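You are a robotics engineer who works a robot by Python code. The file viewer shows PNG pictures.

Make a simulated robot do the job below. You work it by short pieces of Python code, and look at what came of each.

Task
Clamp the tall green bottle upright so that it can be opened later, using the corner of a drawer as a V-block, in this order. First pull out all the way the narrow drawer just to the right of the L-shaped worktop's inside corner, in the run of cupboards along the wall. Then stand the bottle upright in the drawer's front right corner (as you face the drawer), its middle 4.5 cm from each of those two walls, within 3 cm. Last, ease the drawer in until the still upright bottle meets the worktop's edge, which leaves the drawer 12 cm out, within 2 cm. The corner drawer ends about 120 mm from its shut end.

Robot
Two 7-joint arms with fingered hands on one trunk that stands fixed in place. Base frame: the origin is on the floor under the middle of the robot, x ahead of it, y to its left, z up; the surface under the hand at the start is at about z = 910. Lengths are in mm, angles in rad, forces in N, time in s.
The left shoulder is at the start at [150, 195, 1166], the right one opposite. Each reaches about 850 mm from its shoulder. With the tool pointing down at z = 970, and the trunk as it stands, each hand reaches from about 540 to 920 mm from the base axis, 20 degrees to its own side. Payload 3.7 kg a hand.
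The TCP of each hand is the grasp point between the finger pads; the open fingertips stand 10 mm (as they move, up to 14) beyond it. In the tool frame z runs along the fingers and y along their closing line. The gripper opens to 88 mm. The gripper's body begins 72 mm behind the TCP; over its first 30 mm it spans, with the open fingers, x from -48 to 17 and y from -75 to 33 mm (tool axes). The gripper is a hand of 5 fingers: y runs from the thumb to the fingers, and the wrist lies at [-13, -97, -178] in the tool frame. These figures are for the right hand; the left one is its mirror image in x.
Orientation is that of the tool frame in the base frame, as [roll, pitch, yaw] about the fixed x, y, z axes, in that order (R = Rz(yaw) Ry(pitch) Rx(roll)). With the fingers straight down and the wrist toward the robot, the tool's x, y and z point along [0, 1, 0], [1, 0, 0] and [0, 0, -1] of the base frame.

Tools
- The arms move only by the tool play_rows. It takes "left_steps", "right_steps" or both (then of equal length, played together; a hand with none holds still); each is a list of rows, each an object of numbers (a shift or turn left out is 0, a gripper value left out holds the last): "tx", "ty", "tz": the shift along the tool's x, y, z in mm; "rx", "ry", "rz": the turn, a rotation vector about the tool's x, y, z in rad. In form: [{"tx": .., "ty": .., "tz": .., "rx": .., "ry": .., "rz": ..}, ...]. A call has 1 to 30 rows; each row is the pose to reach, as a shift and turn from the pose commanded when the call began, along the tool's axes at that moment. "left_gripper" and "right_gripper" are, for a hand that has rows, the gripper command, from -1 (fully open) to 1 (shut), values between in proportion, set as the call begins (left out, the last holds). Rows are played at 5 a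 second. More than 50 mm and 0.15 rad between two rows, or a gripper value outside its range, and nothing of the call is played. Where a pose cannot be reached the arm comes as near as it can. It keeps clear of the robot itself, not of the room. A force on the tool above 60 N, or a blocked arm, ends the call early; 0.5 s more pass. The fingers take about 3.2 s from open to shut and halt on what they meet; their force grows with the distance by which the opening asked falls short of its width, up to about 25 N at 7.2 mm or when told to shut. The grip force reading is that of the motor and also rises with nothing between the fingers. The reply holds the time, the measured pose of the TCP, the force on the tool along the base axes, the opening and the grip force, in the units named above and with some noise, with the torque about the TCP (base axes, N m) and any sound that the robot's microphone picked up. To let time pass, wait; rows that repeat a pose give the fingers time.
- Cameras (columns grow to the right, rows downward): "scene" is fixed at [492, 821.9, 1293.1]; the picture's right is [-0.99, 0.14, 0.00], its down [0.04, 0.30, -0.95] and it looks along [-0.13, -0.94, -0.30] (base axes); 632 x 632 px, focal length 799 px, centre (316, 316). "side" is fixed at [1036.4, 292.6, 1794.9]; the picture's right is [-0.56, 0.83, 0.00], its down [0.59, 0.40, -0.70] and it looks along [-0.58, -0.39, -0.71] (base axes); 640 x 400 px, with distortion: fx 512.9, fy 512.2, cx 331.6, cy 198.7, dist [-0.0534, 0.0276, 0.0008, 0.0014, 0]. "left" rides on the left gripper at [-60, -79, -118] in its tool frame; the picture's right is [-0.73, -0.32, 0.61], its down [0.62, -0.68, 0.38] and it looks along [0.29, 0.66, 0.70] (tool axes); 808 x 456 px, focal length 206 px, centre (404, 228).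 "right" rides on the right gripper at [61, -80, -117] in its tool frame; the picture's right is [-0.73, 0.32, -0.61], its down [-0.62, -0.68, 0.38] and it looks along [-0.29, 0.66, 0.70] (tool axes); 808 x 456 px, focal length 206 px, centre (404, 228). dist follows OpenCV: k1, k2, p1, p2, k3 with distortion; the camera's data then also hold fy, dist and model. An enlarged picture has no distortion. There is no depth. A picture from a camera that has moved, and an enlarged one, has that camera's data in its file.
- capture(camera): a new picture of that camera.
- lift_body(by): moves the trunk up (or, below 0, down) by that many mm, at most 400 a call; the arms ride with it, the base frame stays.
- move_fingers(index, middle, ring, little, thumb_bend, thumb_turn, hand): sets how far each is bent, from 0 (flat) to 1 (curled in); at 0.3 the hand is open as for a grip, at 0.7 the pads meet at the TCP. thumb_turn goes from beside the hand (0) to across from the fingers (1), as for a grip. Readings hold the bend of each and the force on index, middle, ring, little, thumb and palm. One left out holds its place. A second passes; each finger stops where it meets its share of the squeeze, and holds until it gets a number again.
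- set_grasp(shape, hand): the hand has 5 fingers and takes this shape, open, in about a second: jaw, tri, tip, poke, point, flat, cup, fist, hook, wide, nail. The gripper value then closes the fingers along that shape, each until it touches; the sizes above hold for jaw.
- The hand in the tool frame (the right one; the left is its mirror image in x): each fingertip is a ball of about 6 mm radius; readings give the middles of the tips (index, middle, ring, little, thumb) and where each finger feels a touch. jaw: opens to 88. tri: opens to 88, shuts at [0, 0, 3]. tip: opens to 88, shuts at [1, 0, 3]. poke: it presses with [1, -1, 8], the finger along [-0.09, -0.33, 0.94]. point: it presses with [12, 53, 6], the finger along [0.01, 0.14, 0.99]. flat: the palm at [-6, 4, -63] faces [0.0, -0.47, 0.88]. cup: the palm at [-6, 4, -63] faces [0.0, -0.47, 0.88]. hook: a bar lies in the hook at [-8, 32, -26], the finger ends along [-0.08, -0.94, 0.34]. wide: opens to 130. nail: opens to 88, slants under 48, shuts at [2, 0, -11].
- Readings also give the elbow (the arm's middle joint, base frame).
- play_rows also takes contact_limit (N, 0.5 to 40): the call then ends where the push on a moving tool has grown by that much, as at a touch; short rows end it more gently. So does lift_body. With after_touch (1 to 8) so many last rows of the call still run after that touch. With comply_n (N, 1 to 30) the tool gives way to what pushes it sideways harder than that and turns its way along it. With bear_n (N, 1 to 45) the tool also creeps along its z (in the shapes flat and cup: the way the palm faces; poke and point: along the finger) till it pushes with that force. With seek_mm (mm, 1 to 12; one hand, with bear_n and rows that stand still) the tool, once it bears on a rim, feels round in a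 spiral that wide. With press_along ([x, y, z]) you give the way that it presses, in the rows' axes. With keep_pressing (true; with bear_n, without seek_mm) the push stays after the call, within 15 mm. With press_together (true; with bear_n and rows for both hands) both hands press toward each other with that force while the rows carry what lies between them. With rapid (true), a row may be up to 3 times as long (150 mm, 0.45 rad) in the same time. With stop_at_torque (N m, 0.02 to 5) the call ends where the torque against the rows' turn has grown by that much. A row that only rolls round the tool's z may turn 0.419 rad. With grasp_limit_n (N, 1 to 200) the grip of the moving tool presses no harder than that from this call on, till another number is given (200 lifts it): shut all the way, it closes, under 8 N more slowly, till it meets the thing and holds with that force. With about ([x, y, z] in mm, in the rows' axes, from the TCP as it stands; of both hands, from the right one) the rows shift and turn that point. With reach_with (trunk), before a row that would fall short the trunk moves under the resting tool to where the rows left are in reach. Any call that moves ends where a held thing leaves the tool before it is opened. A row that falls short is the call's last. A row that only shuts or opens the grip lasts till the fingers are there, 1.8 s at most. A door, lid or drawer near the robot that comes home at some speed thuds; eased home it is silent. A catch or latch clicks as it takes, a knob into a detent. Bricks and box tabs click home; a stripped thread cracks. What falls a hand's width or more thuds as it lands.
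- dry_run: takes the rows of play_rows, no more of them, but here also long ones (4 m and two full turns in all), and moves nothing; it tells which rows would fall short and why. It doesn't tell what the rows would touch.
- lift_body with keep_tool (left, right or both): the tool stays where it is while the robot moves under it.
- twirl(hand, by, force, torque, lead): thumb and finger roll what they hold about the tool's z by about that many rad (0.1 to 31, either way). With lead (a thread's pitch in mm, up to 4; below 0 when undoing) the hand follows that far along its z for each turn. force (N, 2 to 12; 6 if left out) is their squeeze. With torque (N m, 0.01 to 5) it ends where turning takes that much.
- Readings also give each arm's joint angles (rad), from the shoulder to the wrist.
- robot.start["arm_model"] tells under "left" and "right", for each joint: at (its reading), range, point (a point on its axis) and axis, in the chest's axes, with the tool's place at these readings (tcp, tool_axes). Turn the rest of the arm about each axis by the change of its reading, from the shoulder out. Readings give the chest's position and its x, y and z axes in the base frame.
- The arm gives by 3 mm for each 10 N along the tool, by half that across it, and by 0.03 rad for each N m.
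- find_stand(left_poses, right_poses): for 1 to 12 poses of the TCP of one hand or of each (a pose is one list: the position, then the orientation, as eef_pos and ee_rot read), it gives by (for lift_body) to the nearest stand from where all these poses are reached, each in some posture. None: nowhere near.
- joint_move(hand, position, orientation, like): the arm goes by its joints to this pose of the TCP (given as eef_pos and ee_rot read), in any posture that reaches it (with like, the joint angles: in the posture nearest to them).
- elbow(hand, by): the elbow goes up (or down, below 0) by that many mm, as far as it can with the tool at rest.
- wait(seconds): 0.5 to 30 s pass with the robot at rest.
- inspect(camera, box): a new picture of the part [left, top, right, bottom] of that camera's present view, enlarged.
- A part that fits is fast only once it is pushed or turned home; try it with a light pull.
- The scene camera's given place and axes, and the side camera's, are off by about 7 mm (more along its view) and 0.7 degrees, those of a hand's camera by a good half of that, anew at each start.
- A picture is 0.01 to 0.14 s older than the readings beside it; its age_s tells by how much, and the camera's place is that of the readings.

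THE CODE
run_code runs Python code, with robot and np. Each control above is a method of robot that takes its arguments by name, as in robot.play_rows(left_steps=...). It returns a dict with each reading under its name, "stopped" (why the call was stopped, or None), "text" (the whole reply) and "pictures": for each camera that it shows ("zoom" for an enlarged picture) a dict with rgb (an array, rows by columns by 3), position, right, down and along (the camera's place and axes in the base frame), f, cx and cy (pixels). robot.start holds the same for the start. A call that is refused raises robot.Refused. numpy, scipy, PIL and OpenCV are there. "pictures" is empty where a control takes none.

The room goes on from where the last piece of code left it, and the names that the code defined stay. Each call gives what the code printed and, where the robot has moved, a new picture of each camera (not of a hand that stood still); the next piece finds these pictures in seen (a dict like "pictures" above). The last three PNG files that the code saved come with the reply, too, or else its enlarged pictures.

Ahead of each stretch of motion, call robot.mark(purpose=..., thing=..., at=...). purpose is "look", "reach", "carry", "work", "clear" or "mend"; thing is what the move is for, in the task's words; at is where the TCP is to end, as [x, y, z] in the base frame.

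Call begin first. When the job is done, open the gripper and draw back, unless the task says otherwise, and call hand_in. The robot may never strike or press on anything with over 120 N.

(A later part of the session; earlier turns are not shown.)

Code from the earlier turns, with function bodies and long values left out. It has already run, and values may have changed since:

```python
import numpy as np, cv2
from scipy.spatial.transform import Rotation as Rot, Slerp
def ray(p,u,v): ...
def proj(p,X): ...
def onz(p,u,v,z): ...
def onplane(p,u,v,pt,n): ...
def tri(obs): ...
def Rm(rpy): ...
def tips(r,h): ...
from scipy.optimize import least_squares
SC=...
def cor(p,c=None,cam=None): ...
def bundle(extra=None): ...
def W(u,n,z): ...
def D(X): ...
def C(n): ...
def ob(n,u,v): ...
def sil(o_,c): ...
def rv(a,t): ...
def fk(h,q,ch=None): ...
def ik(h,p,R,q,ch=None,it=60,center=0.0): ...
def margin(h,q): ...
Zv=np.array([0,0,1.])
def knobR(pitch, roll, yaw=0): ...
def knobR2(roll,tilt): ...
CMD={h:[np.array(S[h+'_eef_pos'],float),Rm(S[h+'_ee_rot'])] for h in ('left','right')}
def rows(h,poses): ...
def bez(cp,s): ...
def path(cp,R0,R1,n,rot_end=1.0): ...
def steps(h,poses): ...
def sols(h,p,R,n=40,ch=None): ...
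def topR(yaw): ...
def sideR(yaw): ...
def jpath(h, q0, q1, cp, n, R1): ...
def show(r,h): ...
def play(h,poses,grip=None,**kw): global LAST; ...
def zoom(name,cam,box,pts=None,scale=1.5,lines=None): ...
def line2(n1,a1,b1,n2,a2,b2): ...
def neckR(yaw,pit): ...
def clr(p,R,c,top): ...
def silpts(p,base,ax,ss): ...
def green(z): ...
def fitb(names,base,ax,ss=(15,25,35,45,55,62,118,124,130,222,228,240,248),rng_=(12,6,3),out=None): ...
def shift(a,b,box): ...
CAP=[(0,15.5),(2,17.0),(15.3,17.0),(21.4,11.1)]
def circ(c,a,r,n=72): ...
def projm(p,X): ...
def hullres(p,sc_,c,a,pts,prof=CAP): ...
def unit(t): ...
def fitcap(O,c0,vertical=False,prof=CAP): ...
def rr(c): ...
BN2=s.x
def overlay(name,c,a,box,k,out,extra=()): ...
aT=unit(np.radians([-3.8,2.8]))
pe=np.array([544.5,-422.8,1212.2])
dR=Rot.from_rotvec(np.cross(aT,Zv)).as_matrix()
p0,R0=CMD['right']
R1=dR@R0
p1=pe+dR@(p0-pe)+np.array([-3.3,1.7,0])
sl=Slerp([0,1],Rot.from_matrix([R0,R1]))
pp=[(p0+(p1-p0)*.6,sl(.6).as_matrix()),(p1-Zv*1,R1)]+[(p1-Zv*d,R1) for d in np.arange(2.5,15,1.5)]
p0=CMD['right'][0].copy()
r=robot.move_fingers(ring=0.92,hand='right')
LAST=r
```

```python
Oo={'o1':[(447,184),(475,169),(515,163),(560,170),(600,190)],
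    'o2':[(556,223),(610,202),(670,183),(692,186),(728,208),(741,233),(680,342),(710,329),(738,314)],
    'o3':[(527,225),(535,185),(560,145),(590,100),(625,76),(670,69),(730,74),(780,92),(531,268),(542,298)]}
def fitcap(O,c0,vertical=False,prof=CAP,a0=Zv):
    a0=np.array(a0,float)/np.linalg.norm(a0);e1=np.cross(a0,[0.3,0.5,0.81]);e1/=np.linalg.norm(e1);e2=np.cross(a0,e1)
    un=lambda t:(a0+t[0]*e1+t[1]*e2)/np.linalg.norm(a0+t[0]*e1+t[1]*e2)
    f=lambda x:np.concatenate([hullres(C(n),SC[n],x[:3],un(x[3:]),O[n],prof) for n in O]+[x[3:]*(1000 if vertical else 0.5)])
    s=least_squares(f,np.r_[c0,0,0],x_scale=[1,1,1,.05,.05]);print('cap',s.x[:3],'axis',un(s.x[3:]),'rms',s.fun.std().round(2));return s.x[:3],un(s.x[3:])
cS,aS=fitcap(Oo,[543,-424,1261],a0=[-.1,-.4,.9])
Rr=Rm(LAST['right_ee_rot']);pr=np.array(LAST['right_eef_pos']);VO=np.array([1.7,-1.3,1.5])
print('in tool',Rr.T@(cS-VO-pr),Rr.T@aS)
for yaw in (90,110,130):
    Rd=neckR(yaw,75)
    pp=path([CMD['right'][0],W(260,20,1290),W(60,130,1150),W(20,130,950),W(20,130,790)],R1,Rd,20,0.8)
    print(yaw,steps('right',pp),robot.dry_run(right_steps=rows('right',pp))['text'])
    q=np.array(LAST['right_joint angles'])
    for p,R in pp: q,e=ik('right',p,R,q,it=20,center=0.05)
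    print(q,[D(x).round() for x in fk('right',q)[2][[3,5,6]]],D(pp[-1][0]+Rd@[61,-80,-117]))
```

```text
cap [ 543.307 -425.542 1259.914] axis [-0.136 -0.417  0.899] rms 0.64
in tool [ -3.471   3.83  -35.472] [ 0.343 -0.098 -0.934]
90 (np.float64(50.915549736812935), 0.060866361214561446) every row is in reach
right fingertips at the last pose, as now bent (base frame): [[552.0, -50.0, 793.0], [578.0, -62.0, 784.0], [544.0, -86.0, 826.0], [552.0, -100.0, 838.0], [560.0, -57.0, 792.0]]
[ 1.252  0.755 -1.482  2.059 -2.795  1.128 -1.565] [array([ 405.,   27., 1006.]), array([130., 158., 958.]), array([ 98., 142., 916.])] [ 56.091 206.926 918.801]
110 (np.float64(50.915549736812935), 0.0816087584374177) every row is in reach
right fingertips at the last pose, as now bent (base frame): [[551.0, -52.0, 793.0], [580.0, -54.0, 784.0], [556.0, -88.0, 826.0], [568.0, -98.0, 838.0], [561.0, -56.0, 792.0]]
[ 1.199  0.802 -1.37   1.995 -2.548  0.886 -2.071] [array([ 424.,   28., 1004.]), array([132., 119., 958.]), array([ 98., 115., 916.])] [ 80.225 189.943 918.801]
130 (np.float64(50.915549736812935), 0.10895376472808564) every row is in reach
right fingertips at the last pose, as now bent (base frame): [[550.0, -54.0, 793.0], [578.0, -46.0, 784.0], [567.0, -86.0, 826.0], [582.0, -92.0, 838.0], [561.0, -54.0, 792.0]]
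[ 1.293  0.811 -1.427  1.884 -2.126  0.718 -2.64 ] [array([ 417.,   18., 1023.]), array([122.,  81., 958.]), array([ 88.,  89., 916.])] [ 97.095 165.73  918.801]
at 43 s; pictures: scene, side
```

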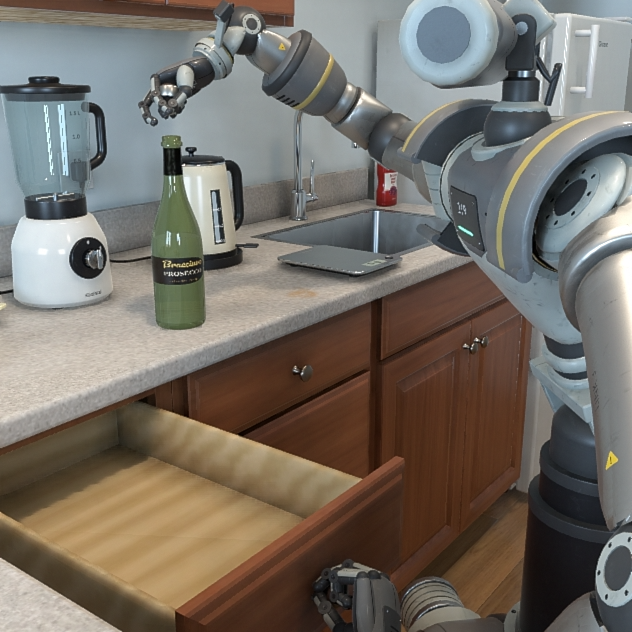

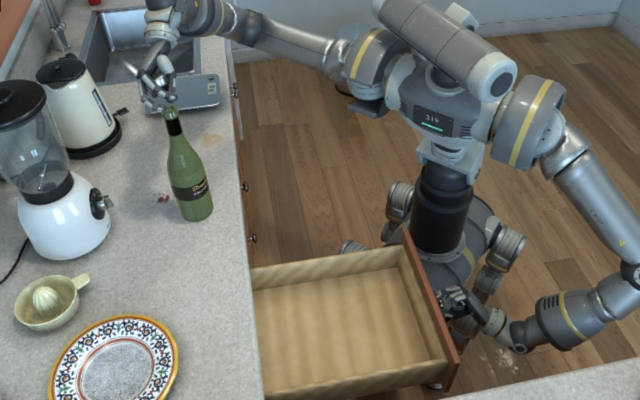

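```python
Rd=neckR(115,85);pd=W(5,170,773)
pp=path([CMD['right'][0],W(255,20,1285),W(40,160,1150),W(5,170,950),pd],R1,Rd,24,0.8)
print(steps('right',pp));dr=robot.dry_run(right_steps=rows('right',pp))['text'];print(dr)
q=np.array(LAST['right_joint angles']);mn=1e9
for p,R in pp:
    q,e=ik('right',p,R,q,it=20,center=0.02);ps=fk('right',q)[2]
    seg=np.vstack([np.linspace(ps[3],ps[5],12),np.linspace(ps[5],ps[6],3)])
    d=np.hypot(np.maximum(np.linalg.norm(seg[:,:2]-BN2,axis=1)-40,0),np.maximum(seg[:,2]-1208,0)).min();mn=min(mn,d)
print('min forearm-axis to bottle',mn,q,D(ps[3]))
if dr.startswith('every') and mn>110:
    robot.mark(purpose='mend',thing='stopper of the tall green bottle',at=[float(x) for x in pd])
    r=play('right',pp)
    zoom('p1','scene',[120,410,260,550])
    zoom('p2','side',[280,280,392,350],None,2)
    zoom('p3','right',[310,205,540,335]);
```

```text
(np.float64(45.07579665703195), 0.08325928018444585)
every row is in reach
right fingertips at the last pose, as now bent (base frame): [[533.0, -13.0, 775.0], [562.0, -14.0, 769.0], [538.0, -43.0, 814.0], [550.0, -50.0, 829.0], [543.0, -16.0, 775.0]]
min forearm-axis to bottle 111.21941284452436 [ 1.256  0.658 -1.507  1.999 -2.71   1.055 -2.031] [375.677  34.629 994.665]
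t 48.6 stopped None
right tcp [537.3 -13.6 775.8] D [  4.7 173.5 775.8] F(u,n,z) [ 0.1 -0.2 -0.3] T [-0.01, 0.0, 0.02] open 0.0 grip 11.5 [11.0, 0.0, 3.6, 0.0, 8.7, 0.0]
  tips [[4.9, -4.1, -1.6], [-8.4, 22.5, 3.1], [-21.0, -15.2, -40.7], [-31.2, -3.9, -58.6], [-1.7, 3.7, -2.9]] 
  q [1.204, 0.648, -1.436, 2.007, -2.707, 1.096, -2.075] elbow [379.  44. 982.] chest [130.9, -0.0, 1172.7]
   left_touch : [[-9.0, 15.9, -11.0], [6.9, -1.9, 5.2], None, None, [0.0, -10.5, -9.0]]
   right_touch : [[6.9, 14.9, -36.8], None, [-18.2, 3.6, -27.9], None, [-1.1, -11.1, -33.4]]
   right joints allow a turn about the tool's z of : [6.109, -0.698]
at 49 s; pictures: scene, right, side, p1.png, p2.png, p3.png
```

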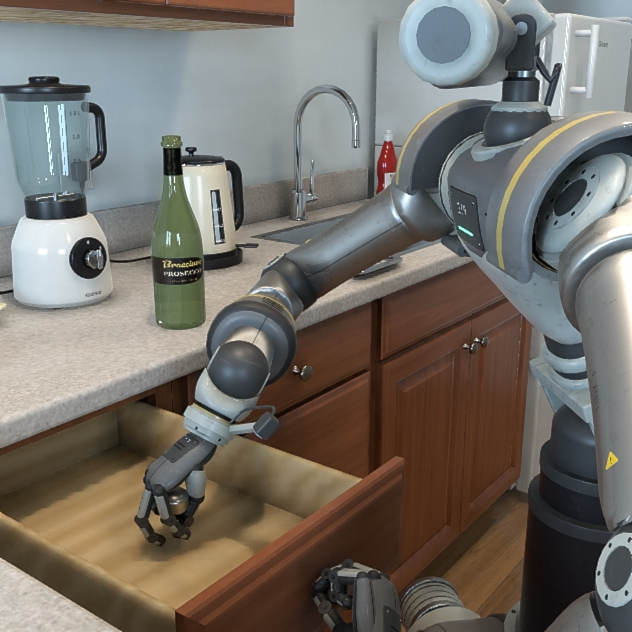

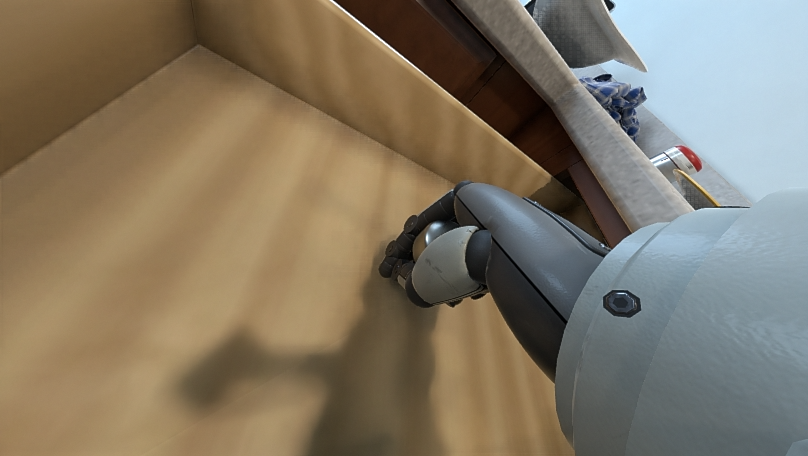

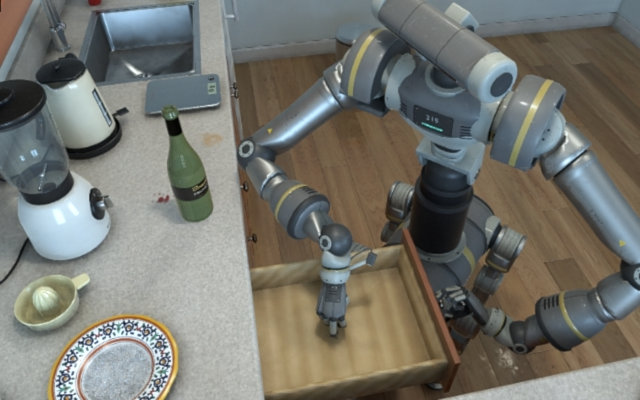

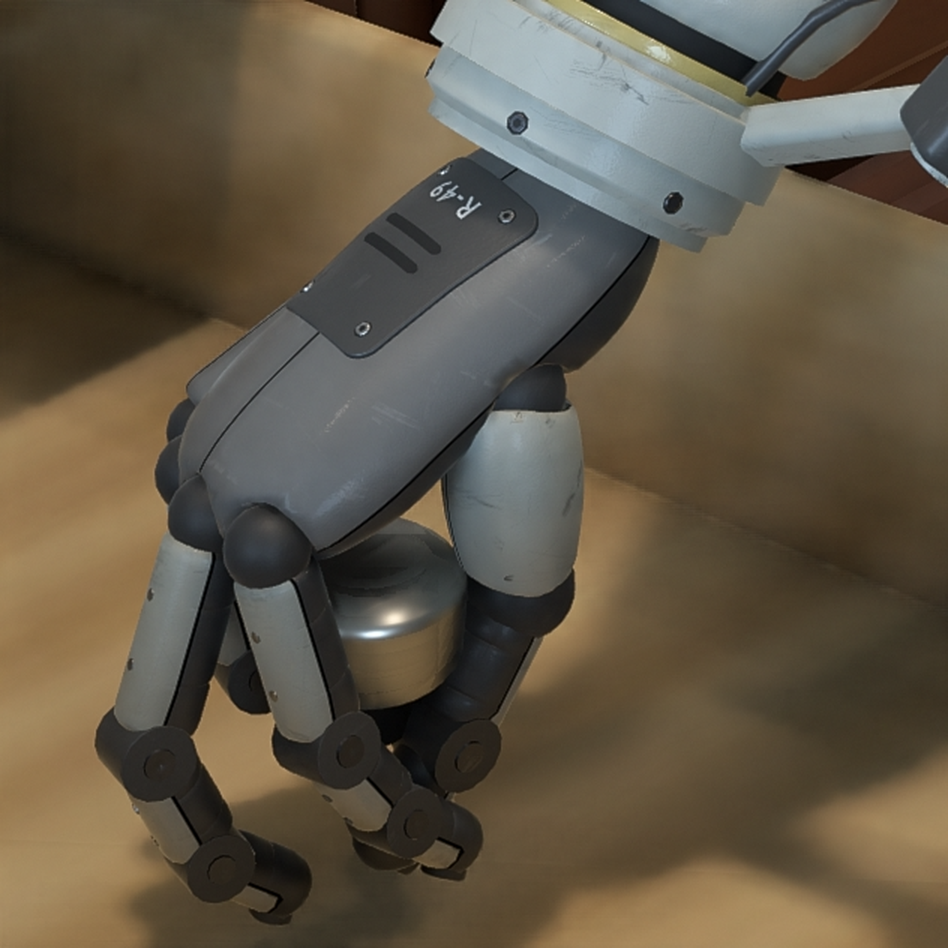

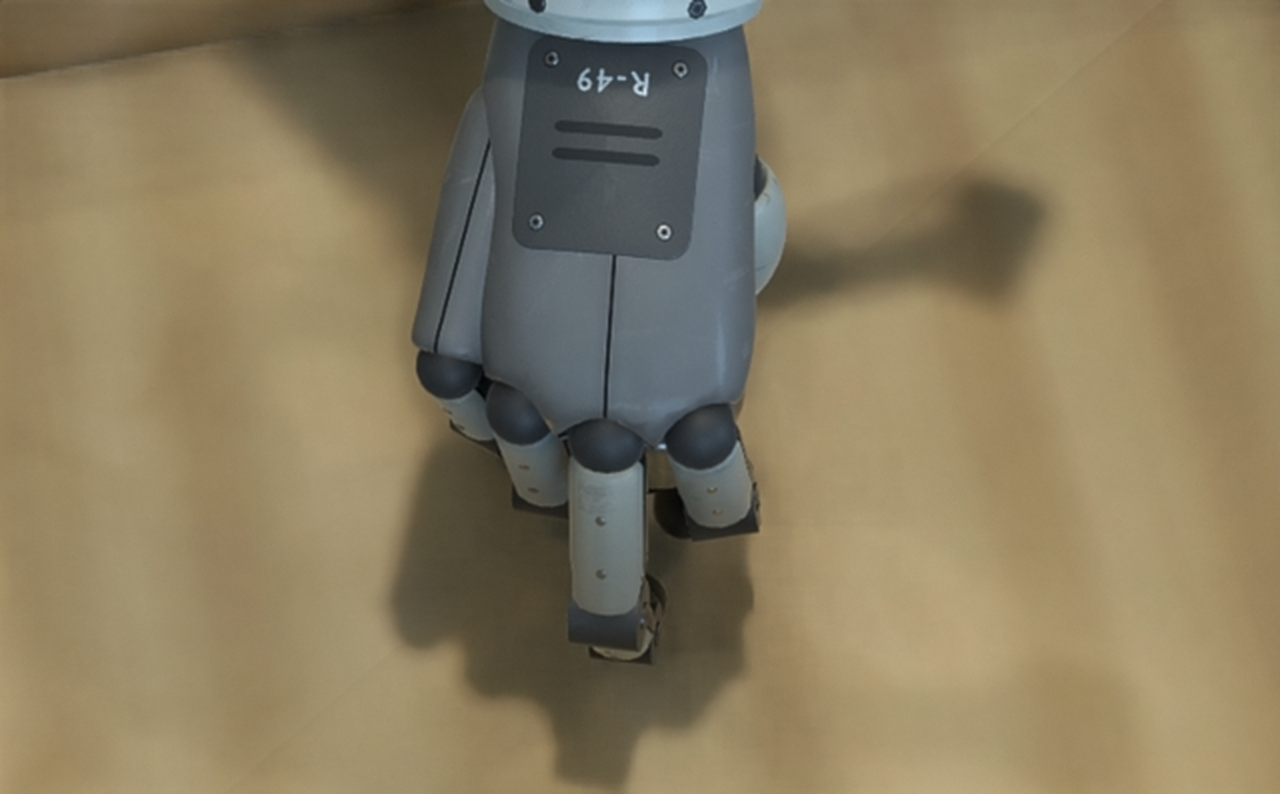

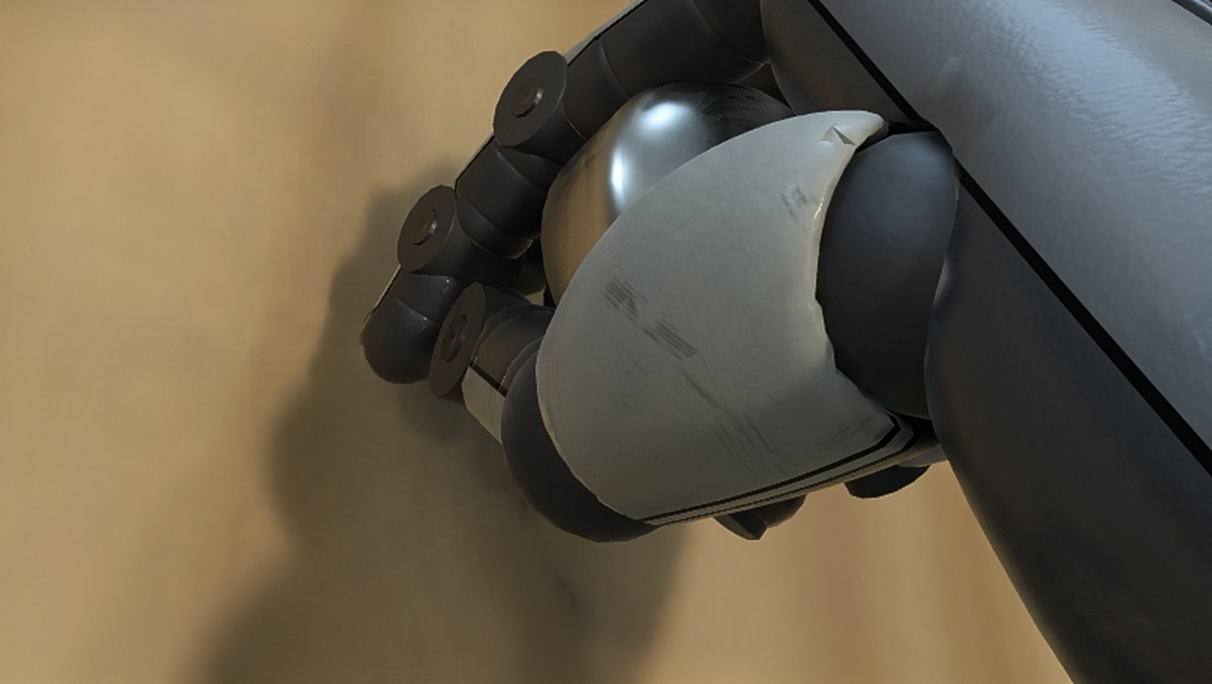

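```python
r=robot.move_fingers(middle=0.78,hand='right');LAST=r;show(r,'right')
r=robot.move_fingers(ring=0.5,hand='right');LAST=r;show(r,'right');print(r['right_bend'])
zoom('p1','scene',[120,450,226,556])
zoom('p2','side',[280,280,392,350],None,2)
zoom('p3','right',[310,205,540,335]);
```

```text
t 49.5 stopped None
right tcp [537.4 -13.7 776.3] D [  4.7 173.3 776.3] F(u,n,z) [-0.6 -0.9  0.7] T [0.01, -0.01, 0.03] open 0.0 grip 11.4 [11.2, 0.0, 6.2, 0.0, 6.0, 0.1]
  tips [[4.9, -4.1, -1.6], [-7.9, 7.1, -1.5], [-19.5, -12.9, -40.7], [-31.2, -3.9, -58.6], [-1.5, 3.6, -3.3]] 
  q [1.204, 0.648, -1.436, 2.009, -2.707, 1.096, -2.075] elbow [379.  44. 982.] chest [130.8, -0.0, 1172.8]
   left_mean force : [0.33, 0.1, 0.19]
   left_touch : [[-9.2, 15.4, -10.6], [7.1, -2.0, 4.7], None, None, [-0.1, -11.4, -9.3]]
   right_mean force : [-0.08, 0.28, -0.19]
   right_touch : [[5.3, 15.3, -37.5], None, [-18.3, -7.9, -37.6], None, [-0.7, -11.6, -34.6]]
t 51.5 stopped None
right tcp [538.9 -13.9 772.7] D [  3.8 172.1 772.7] F(u,n,z) [0.1 0.1 0. ] T [-0.01, -0.03, 0.0] open 0.0 grip 0.7 [0.7, 0.1, 0.1, 0.6, 0.1, 0.1]
  tips [[4.3, -6.0, -2.5], [-8.8, 2.4, -4.0], [-23.4, 26.6, -1.2], [-31.2, -3.9, -58.6], [1.2, 3.5, -2.7]] 
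  q [1.201, 0.644, -1.438, 1.998, -2.71, 1.087, -2.077] elbow [377.  44. 981.] chest [130.8, -0.0, 1172.8]
   left_mean force : [0.3, 0.44, 0.12]
   left_touch : [[-8.9, 16.1, -10.7], [7.5, -1.5, 5.4], None, None, [-0.1, -10.6, -9.2]]
   right_mean force : [0.11, 0.04, -0.19]
   right_touch : [[4.0, 14.3, -38.3], None, None, [-25.4, -3.9, -46.5], None]
[0.75, 0.74, 0.53, 1.0, 0.72, 1.0]
at 52 s; pictures: scene, side, p1.png, p2.png, p3.png
```

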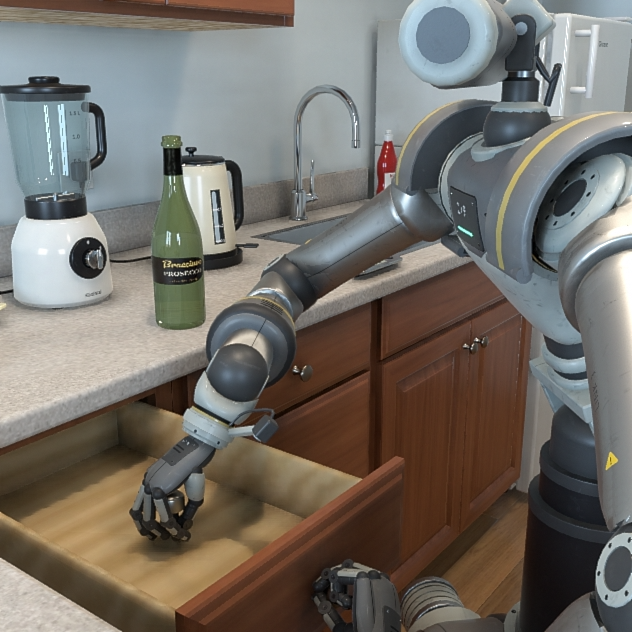

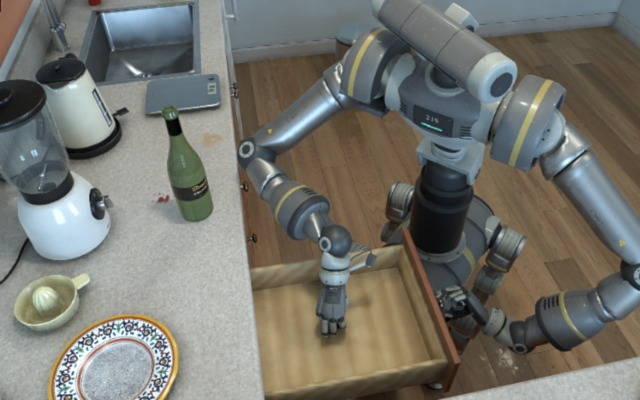

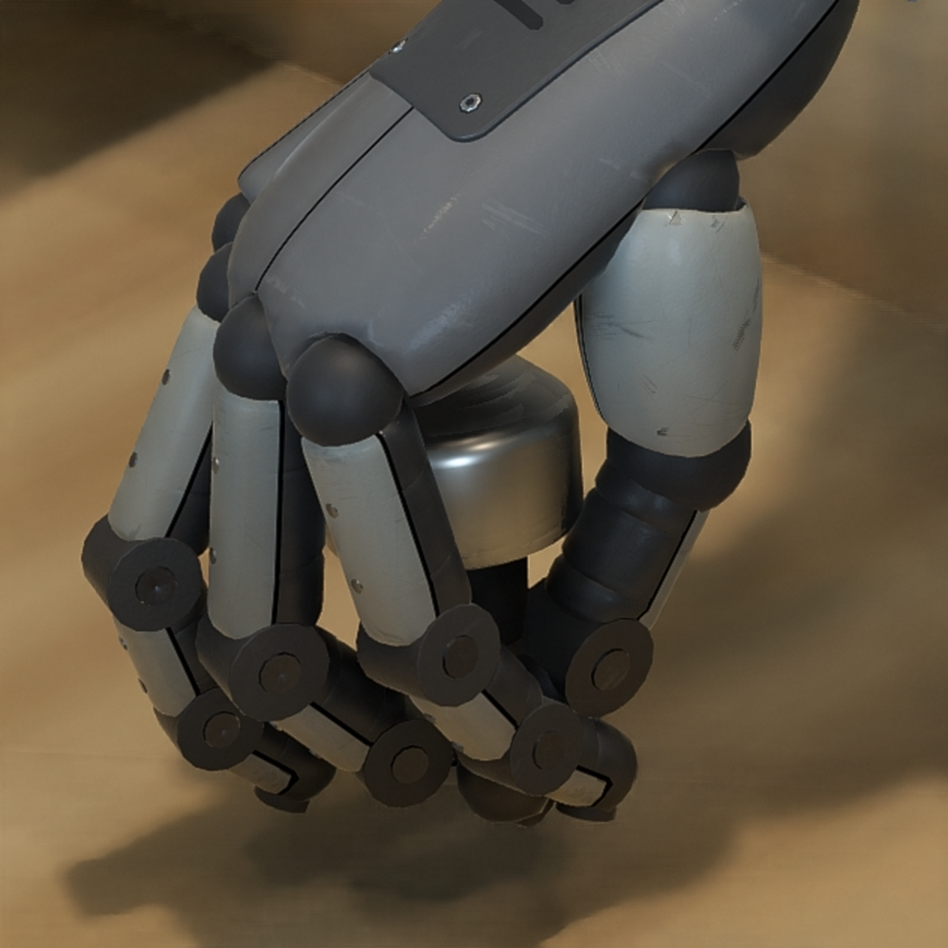

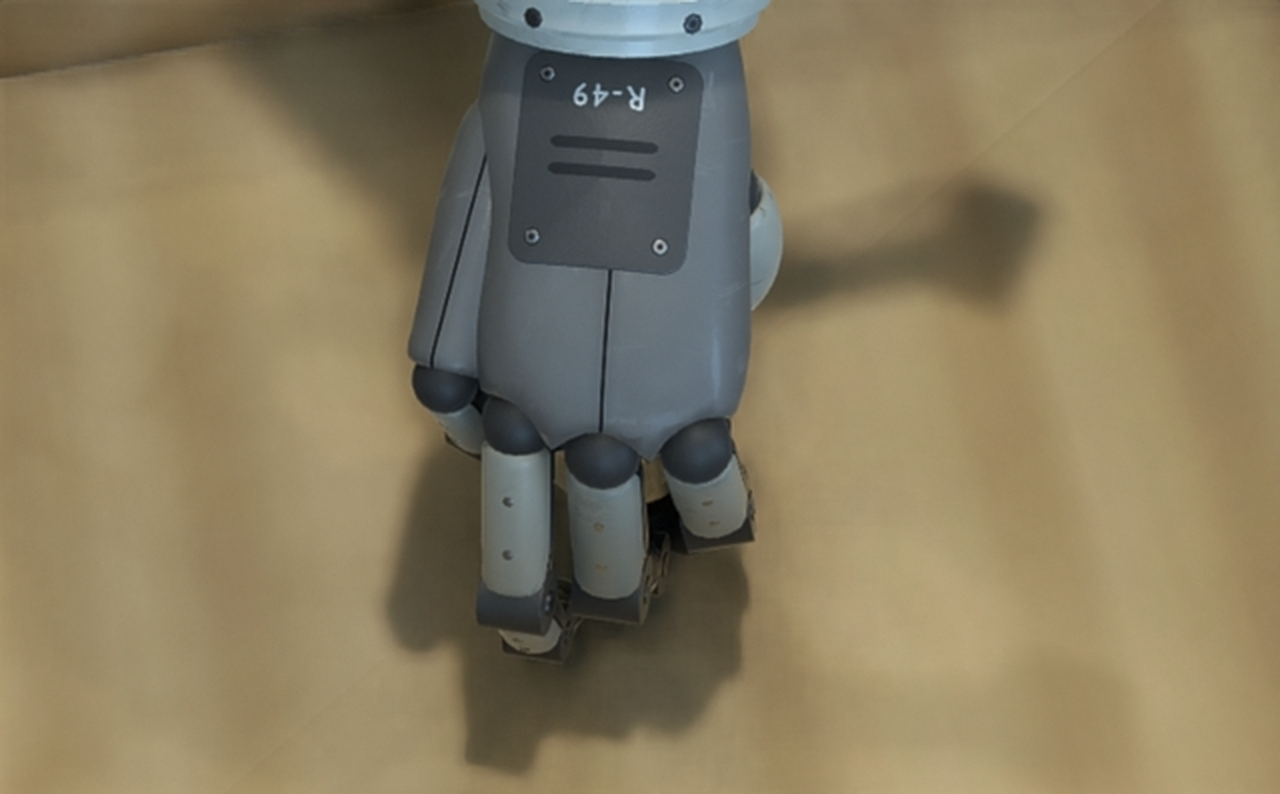

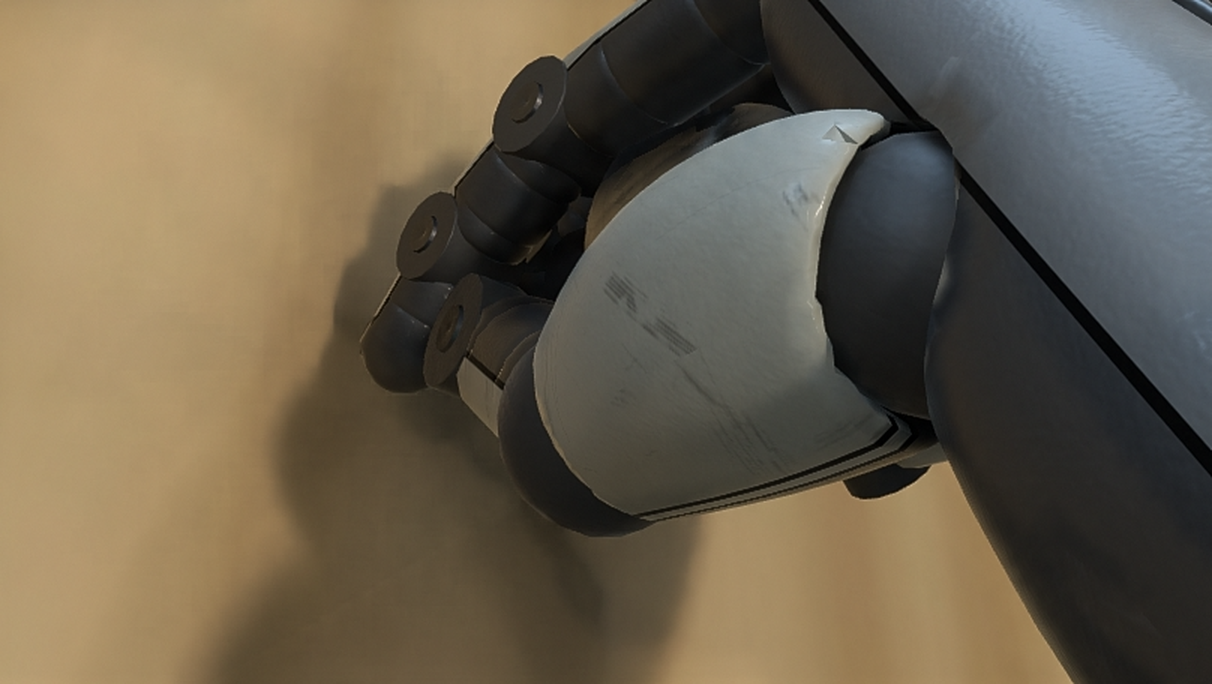

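```python
Op={'p1':[(520,355),(545,370),(568,388),(578,410),(581,460),(583,505),(562,537),(530,555),(495,565),(470,569),(327,542),(335,553)],
    'p2':[(556,484),(564,492),(648,502),(665,497)],
    'p3':[(585,240),(589,207),(601,183),(738,104),(780,108)]}
cS,aS=fitcap(Op,[548,-24,808])
Rr=Rm(LAST['right_ee_rot']);pr=np.array(LAST['right_eef_pos'])
print('in tool',Rr.T@(cS-pr),Rr.T@aS, 'hand up in tool',Rr.T@Zv)
overlay('p1',cS,aS,(180,200,460,500),3,'k1.png')
zoom('p4','right',[0,0,460,260],None,1.5,[[W(-144,345,758),W(-144,0,758)],[W(-144,345,758),W(-20,345,758)],[W(-144,345,758),W(-144,345,834)]]);
```

```text
cap [550.387 -20.119 808.093] axis [-0.099 -0.288  0.953] rms 1.03
in tool [ -7.256   7.608 -36.232] [-0.135 -0.216 -0.967] hand up in tool [ 0.089 -0.007 -0.996]
at 52 s; pictures: k1.png, p4.png
```

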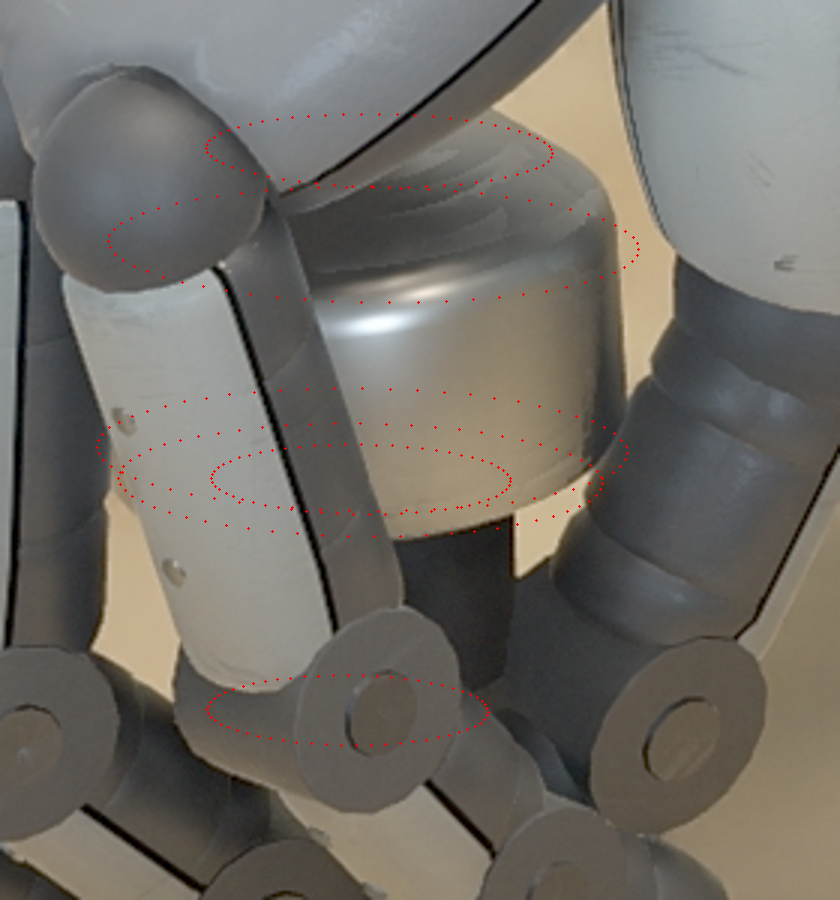

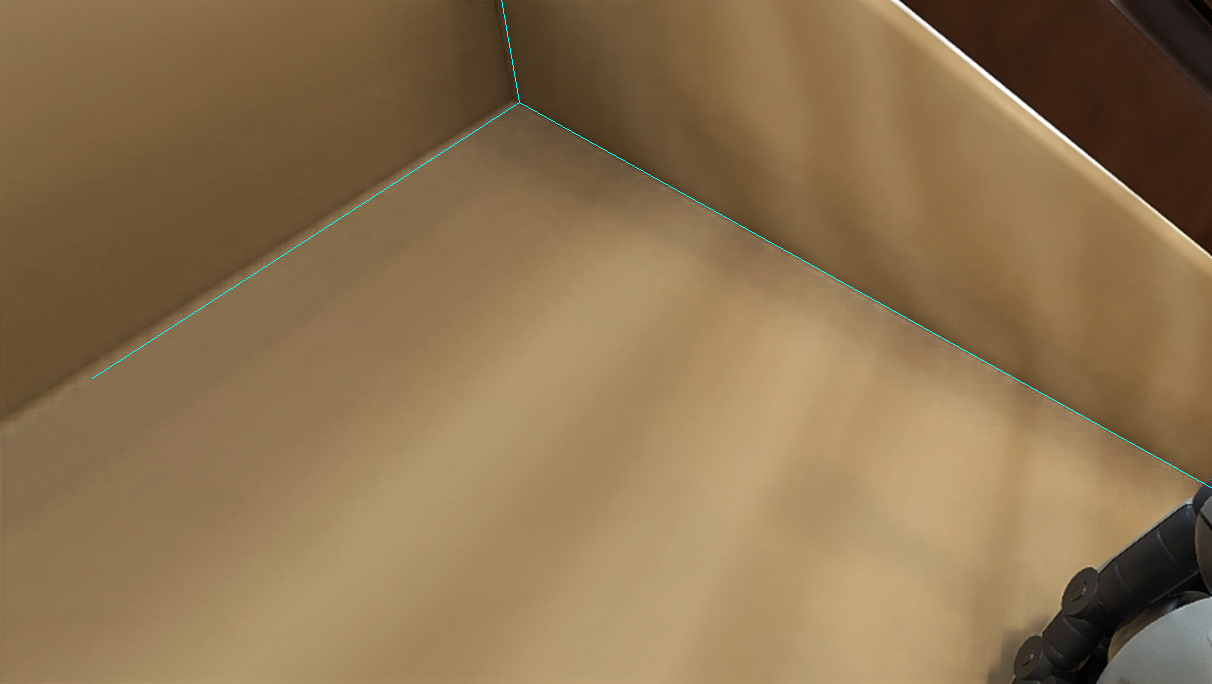

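```python
r=robot.move_fingers(index=0.5,middle=0.5,thumb_bend=0.52,hand='right');LAST=r;show(r,'right');print(r['right_bend'])
import time; time.sleep(1.0)
zoom('q1','scene',[100,450,260,610])
zoom('q3','right',[280,190,580,360]);
```

```text
t 52.8 stopped None
right tcp [538.9 -13.8 772.8] D [  3.7 172.2 772.8] F(u,n,z) [ 0.1 -0.4  0.4] T [0.03, 0.0, 0.01] open 39.4 grip 0.0 [0.1, 0.0, 0.0, 0.0, 0.1, 0.0]
  tips [[5.3, 26.7, 4.7], [-8.5, 27.6, 4.2], [-23.5, 28.1, 0.1], [-31.2, -3.9, -58.6], [-1.9, -27.0, 1.8]] 
  q [1.201, 0.644, -1.438, 1.998, -2.71, 1.087, -2.077] elbow [377.  44. 981.] chest [130.7, -0.0, 1172.8]
   left_mean force : [0.35, 0.25, 0.16]
   left_touch : [[-9.0, 15.9, -11.1], [6.7, -1.7, 4.8], None, None, [-0.6, -11.0, -9.1]]
   right_mean force : [0.05, -0.06, -0.16]
[0.51, 0.5, 0.5, 1.0, 0.56, 1.0]
at 53 s; pictures: scene, right, side, q1.png, q3.png
```

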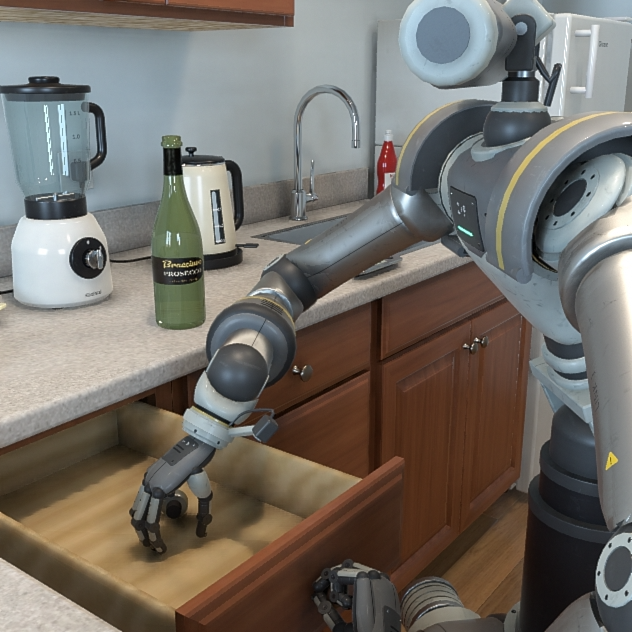

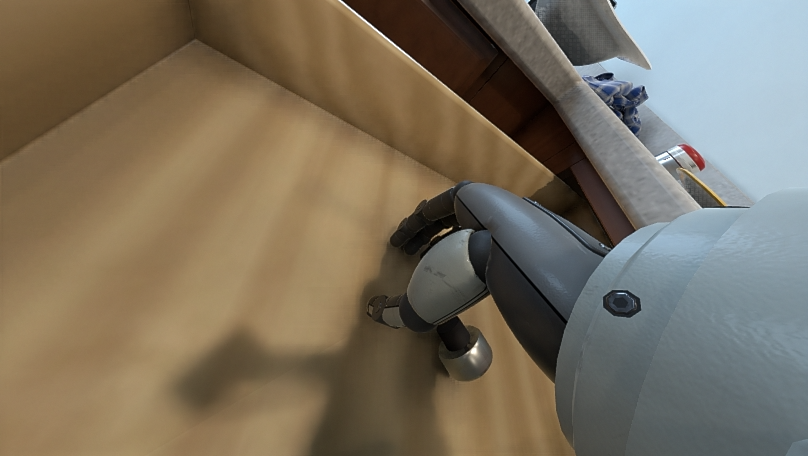

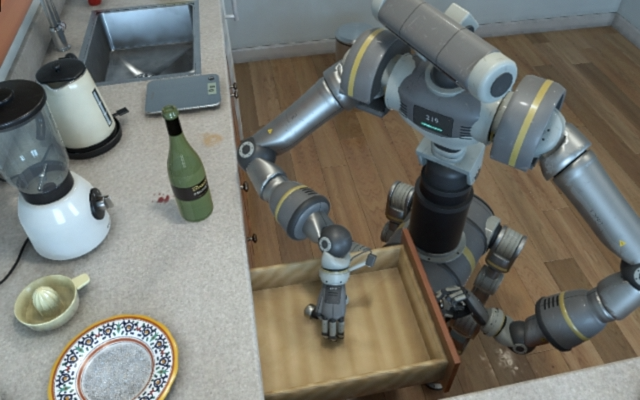

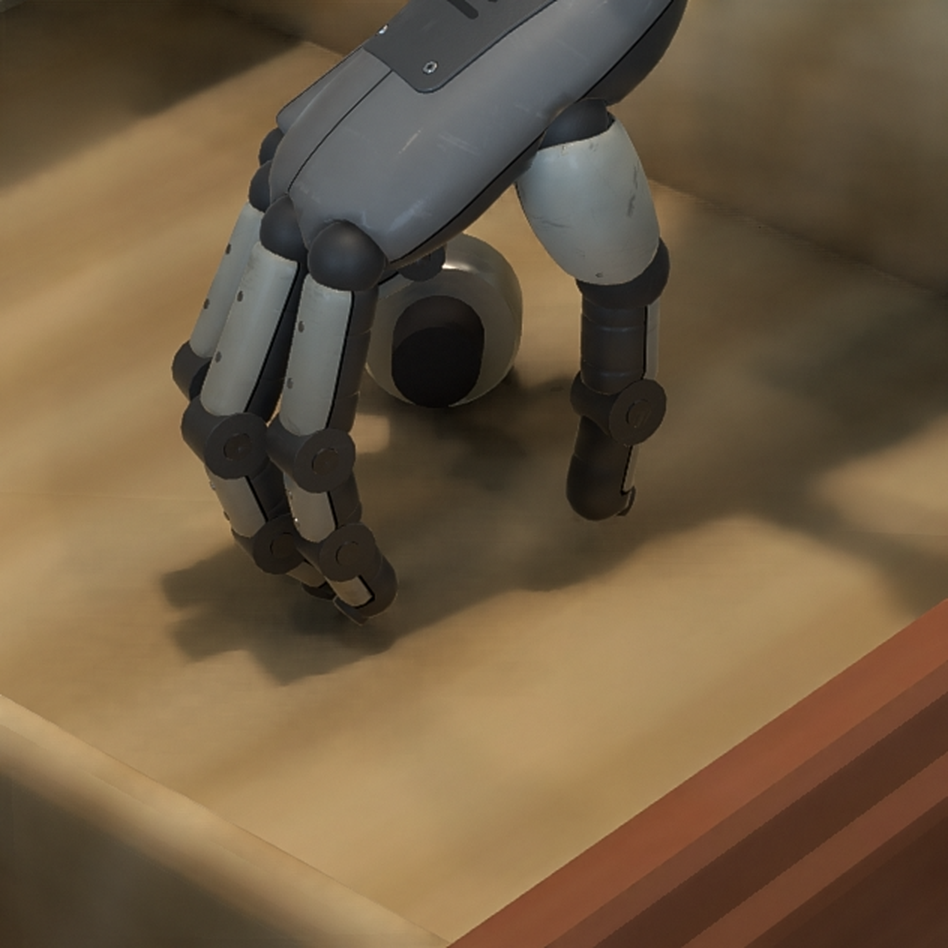

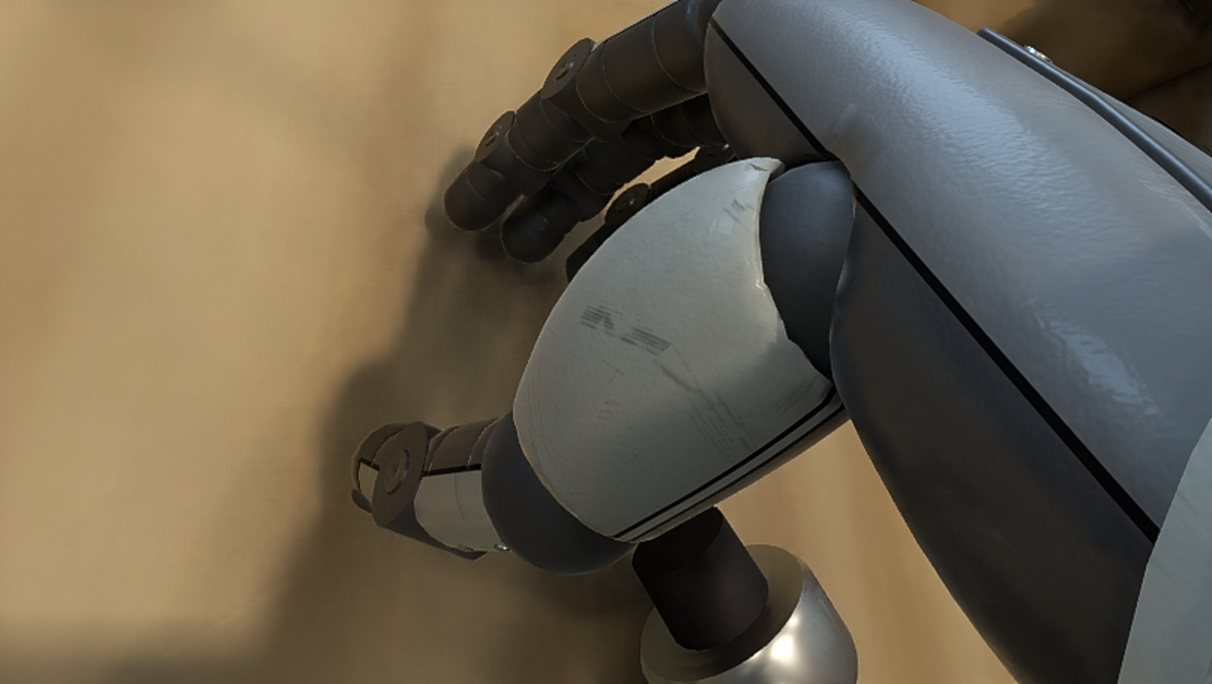

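```python
zoom('q1','scene',[120,450,226,556])
zoom('q2','side',[260,280,367,347],None,2)
zoom('q3','right',[385,305,545,395]);
```

```text
at 53 s; pictures: q1.png, q2.png, q3.png
```

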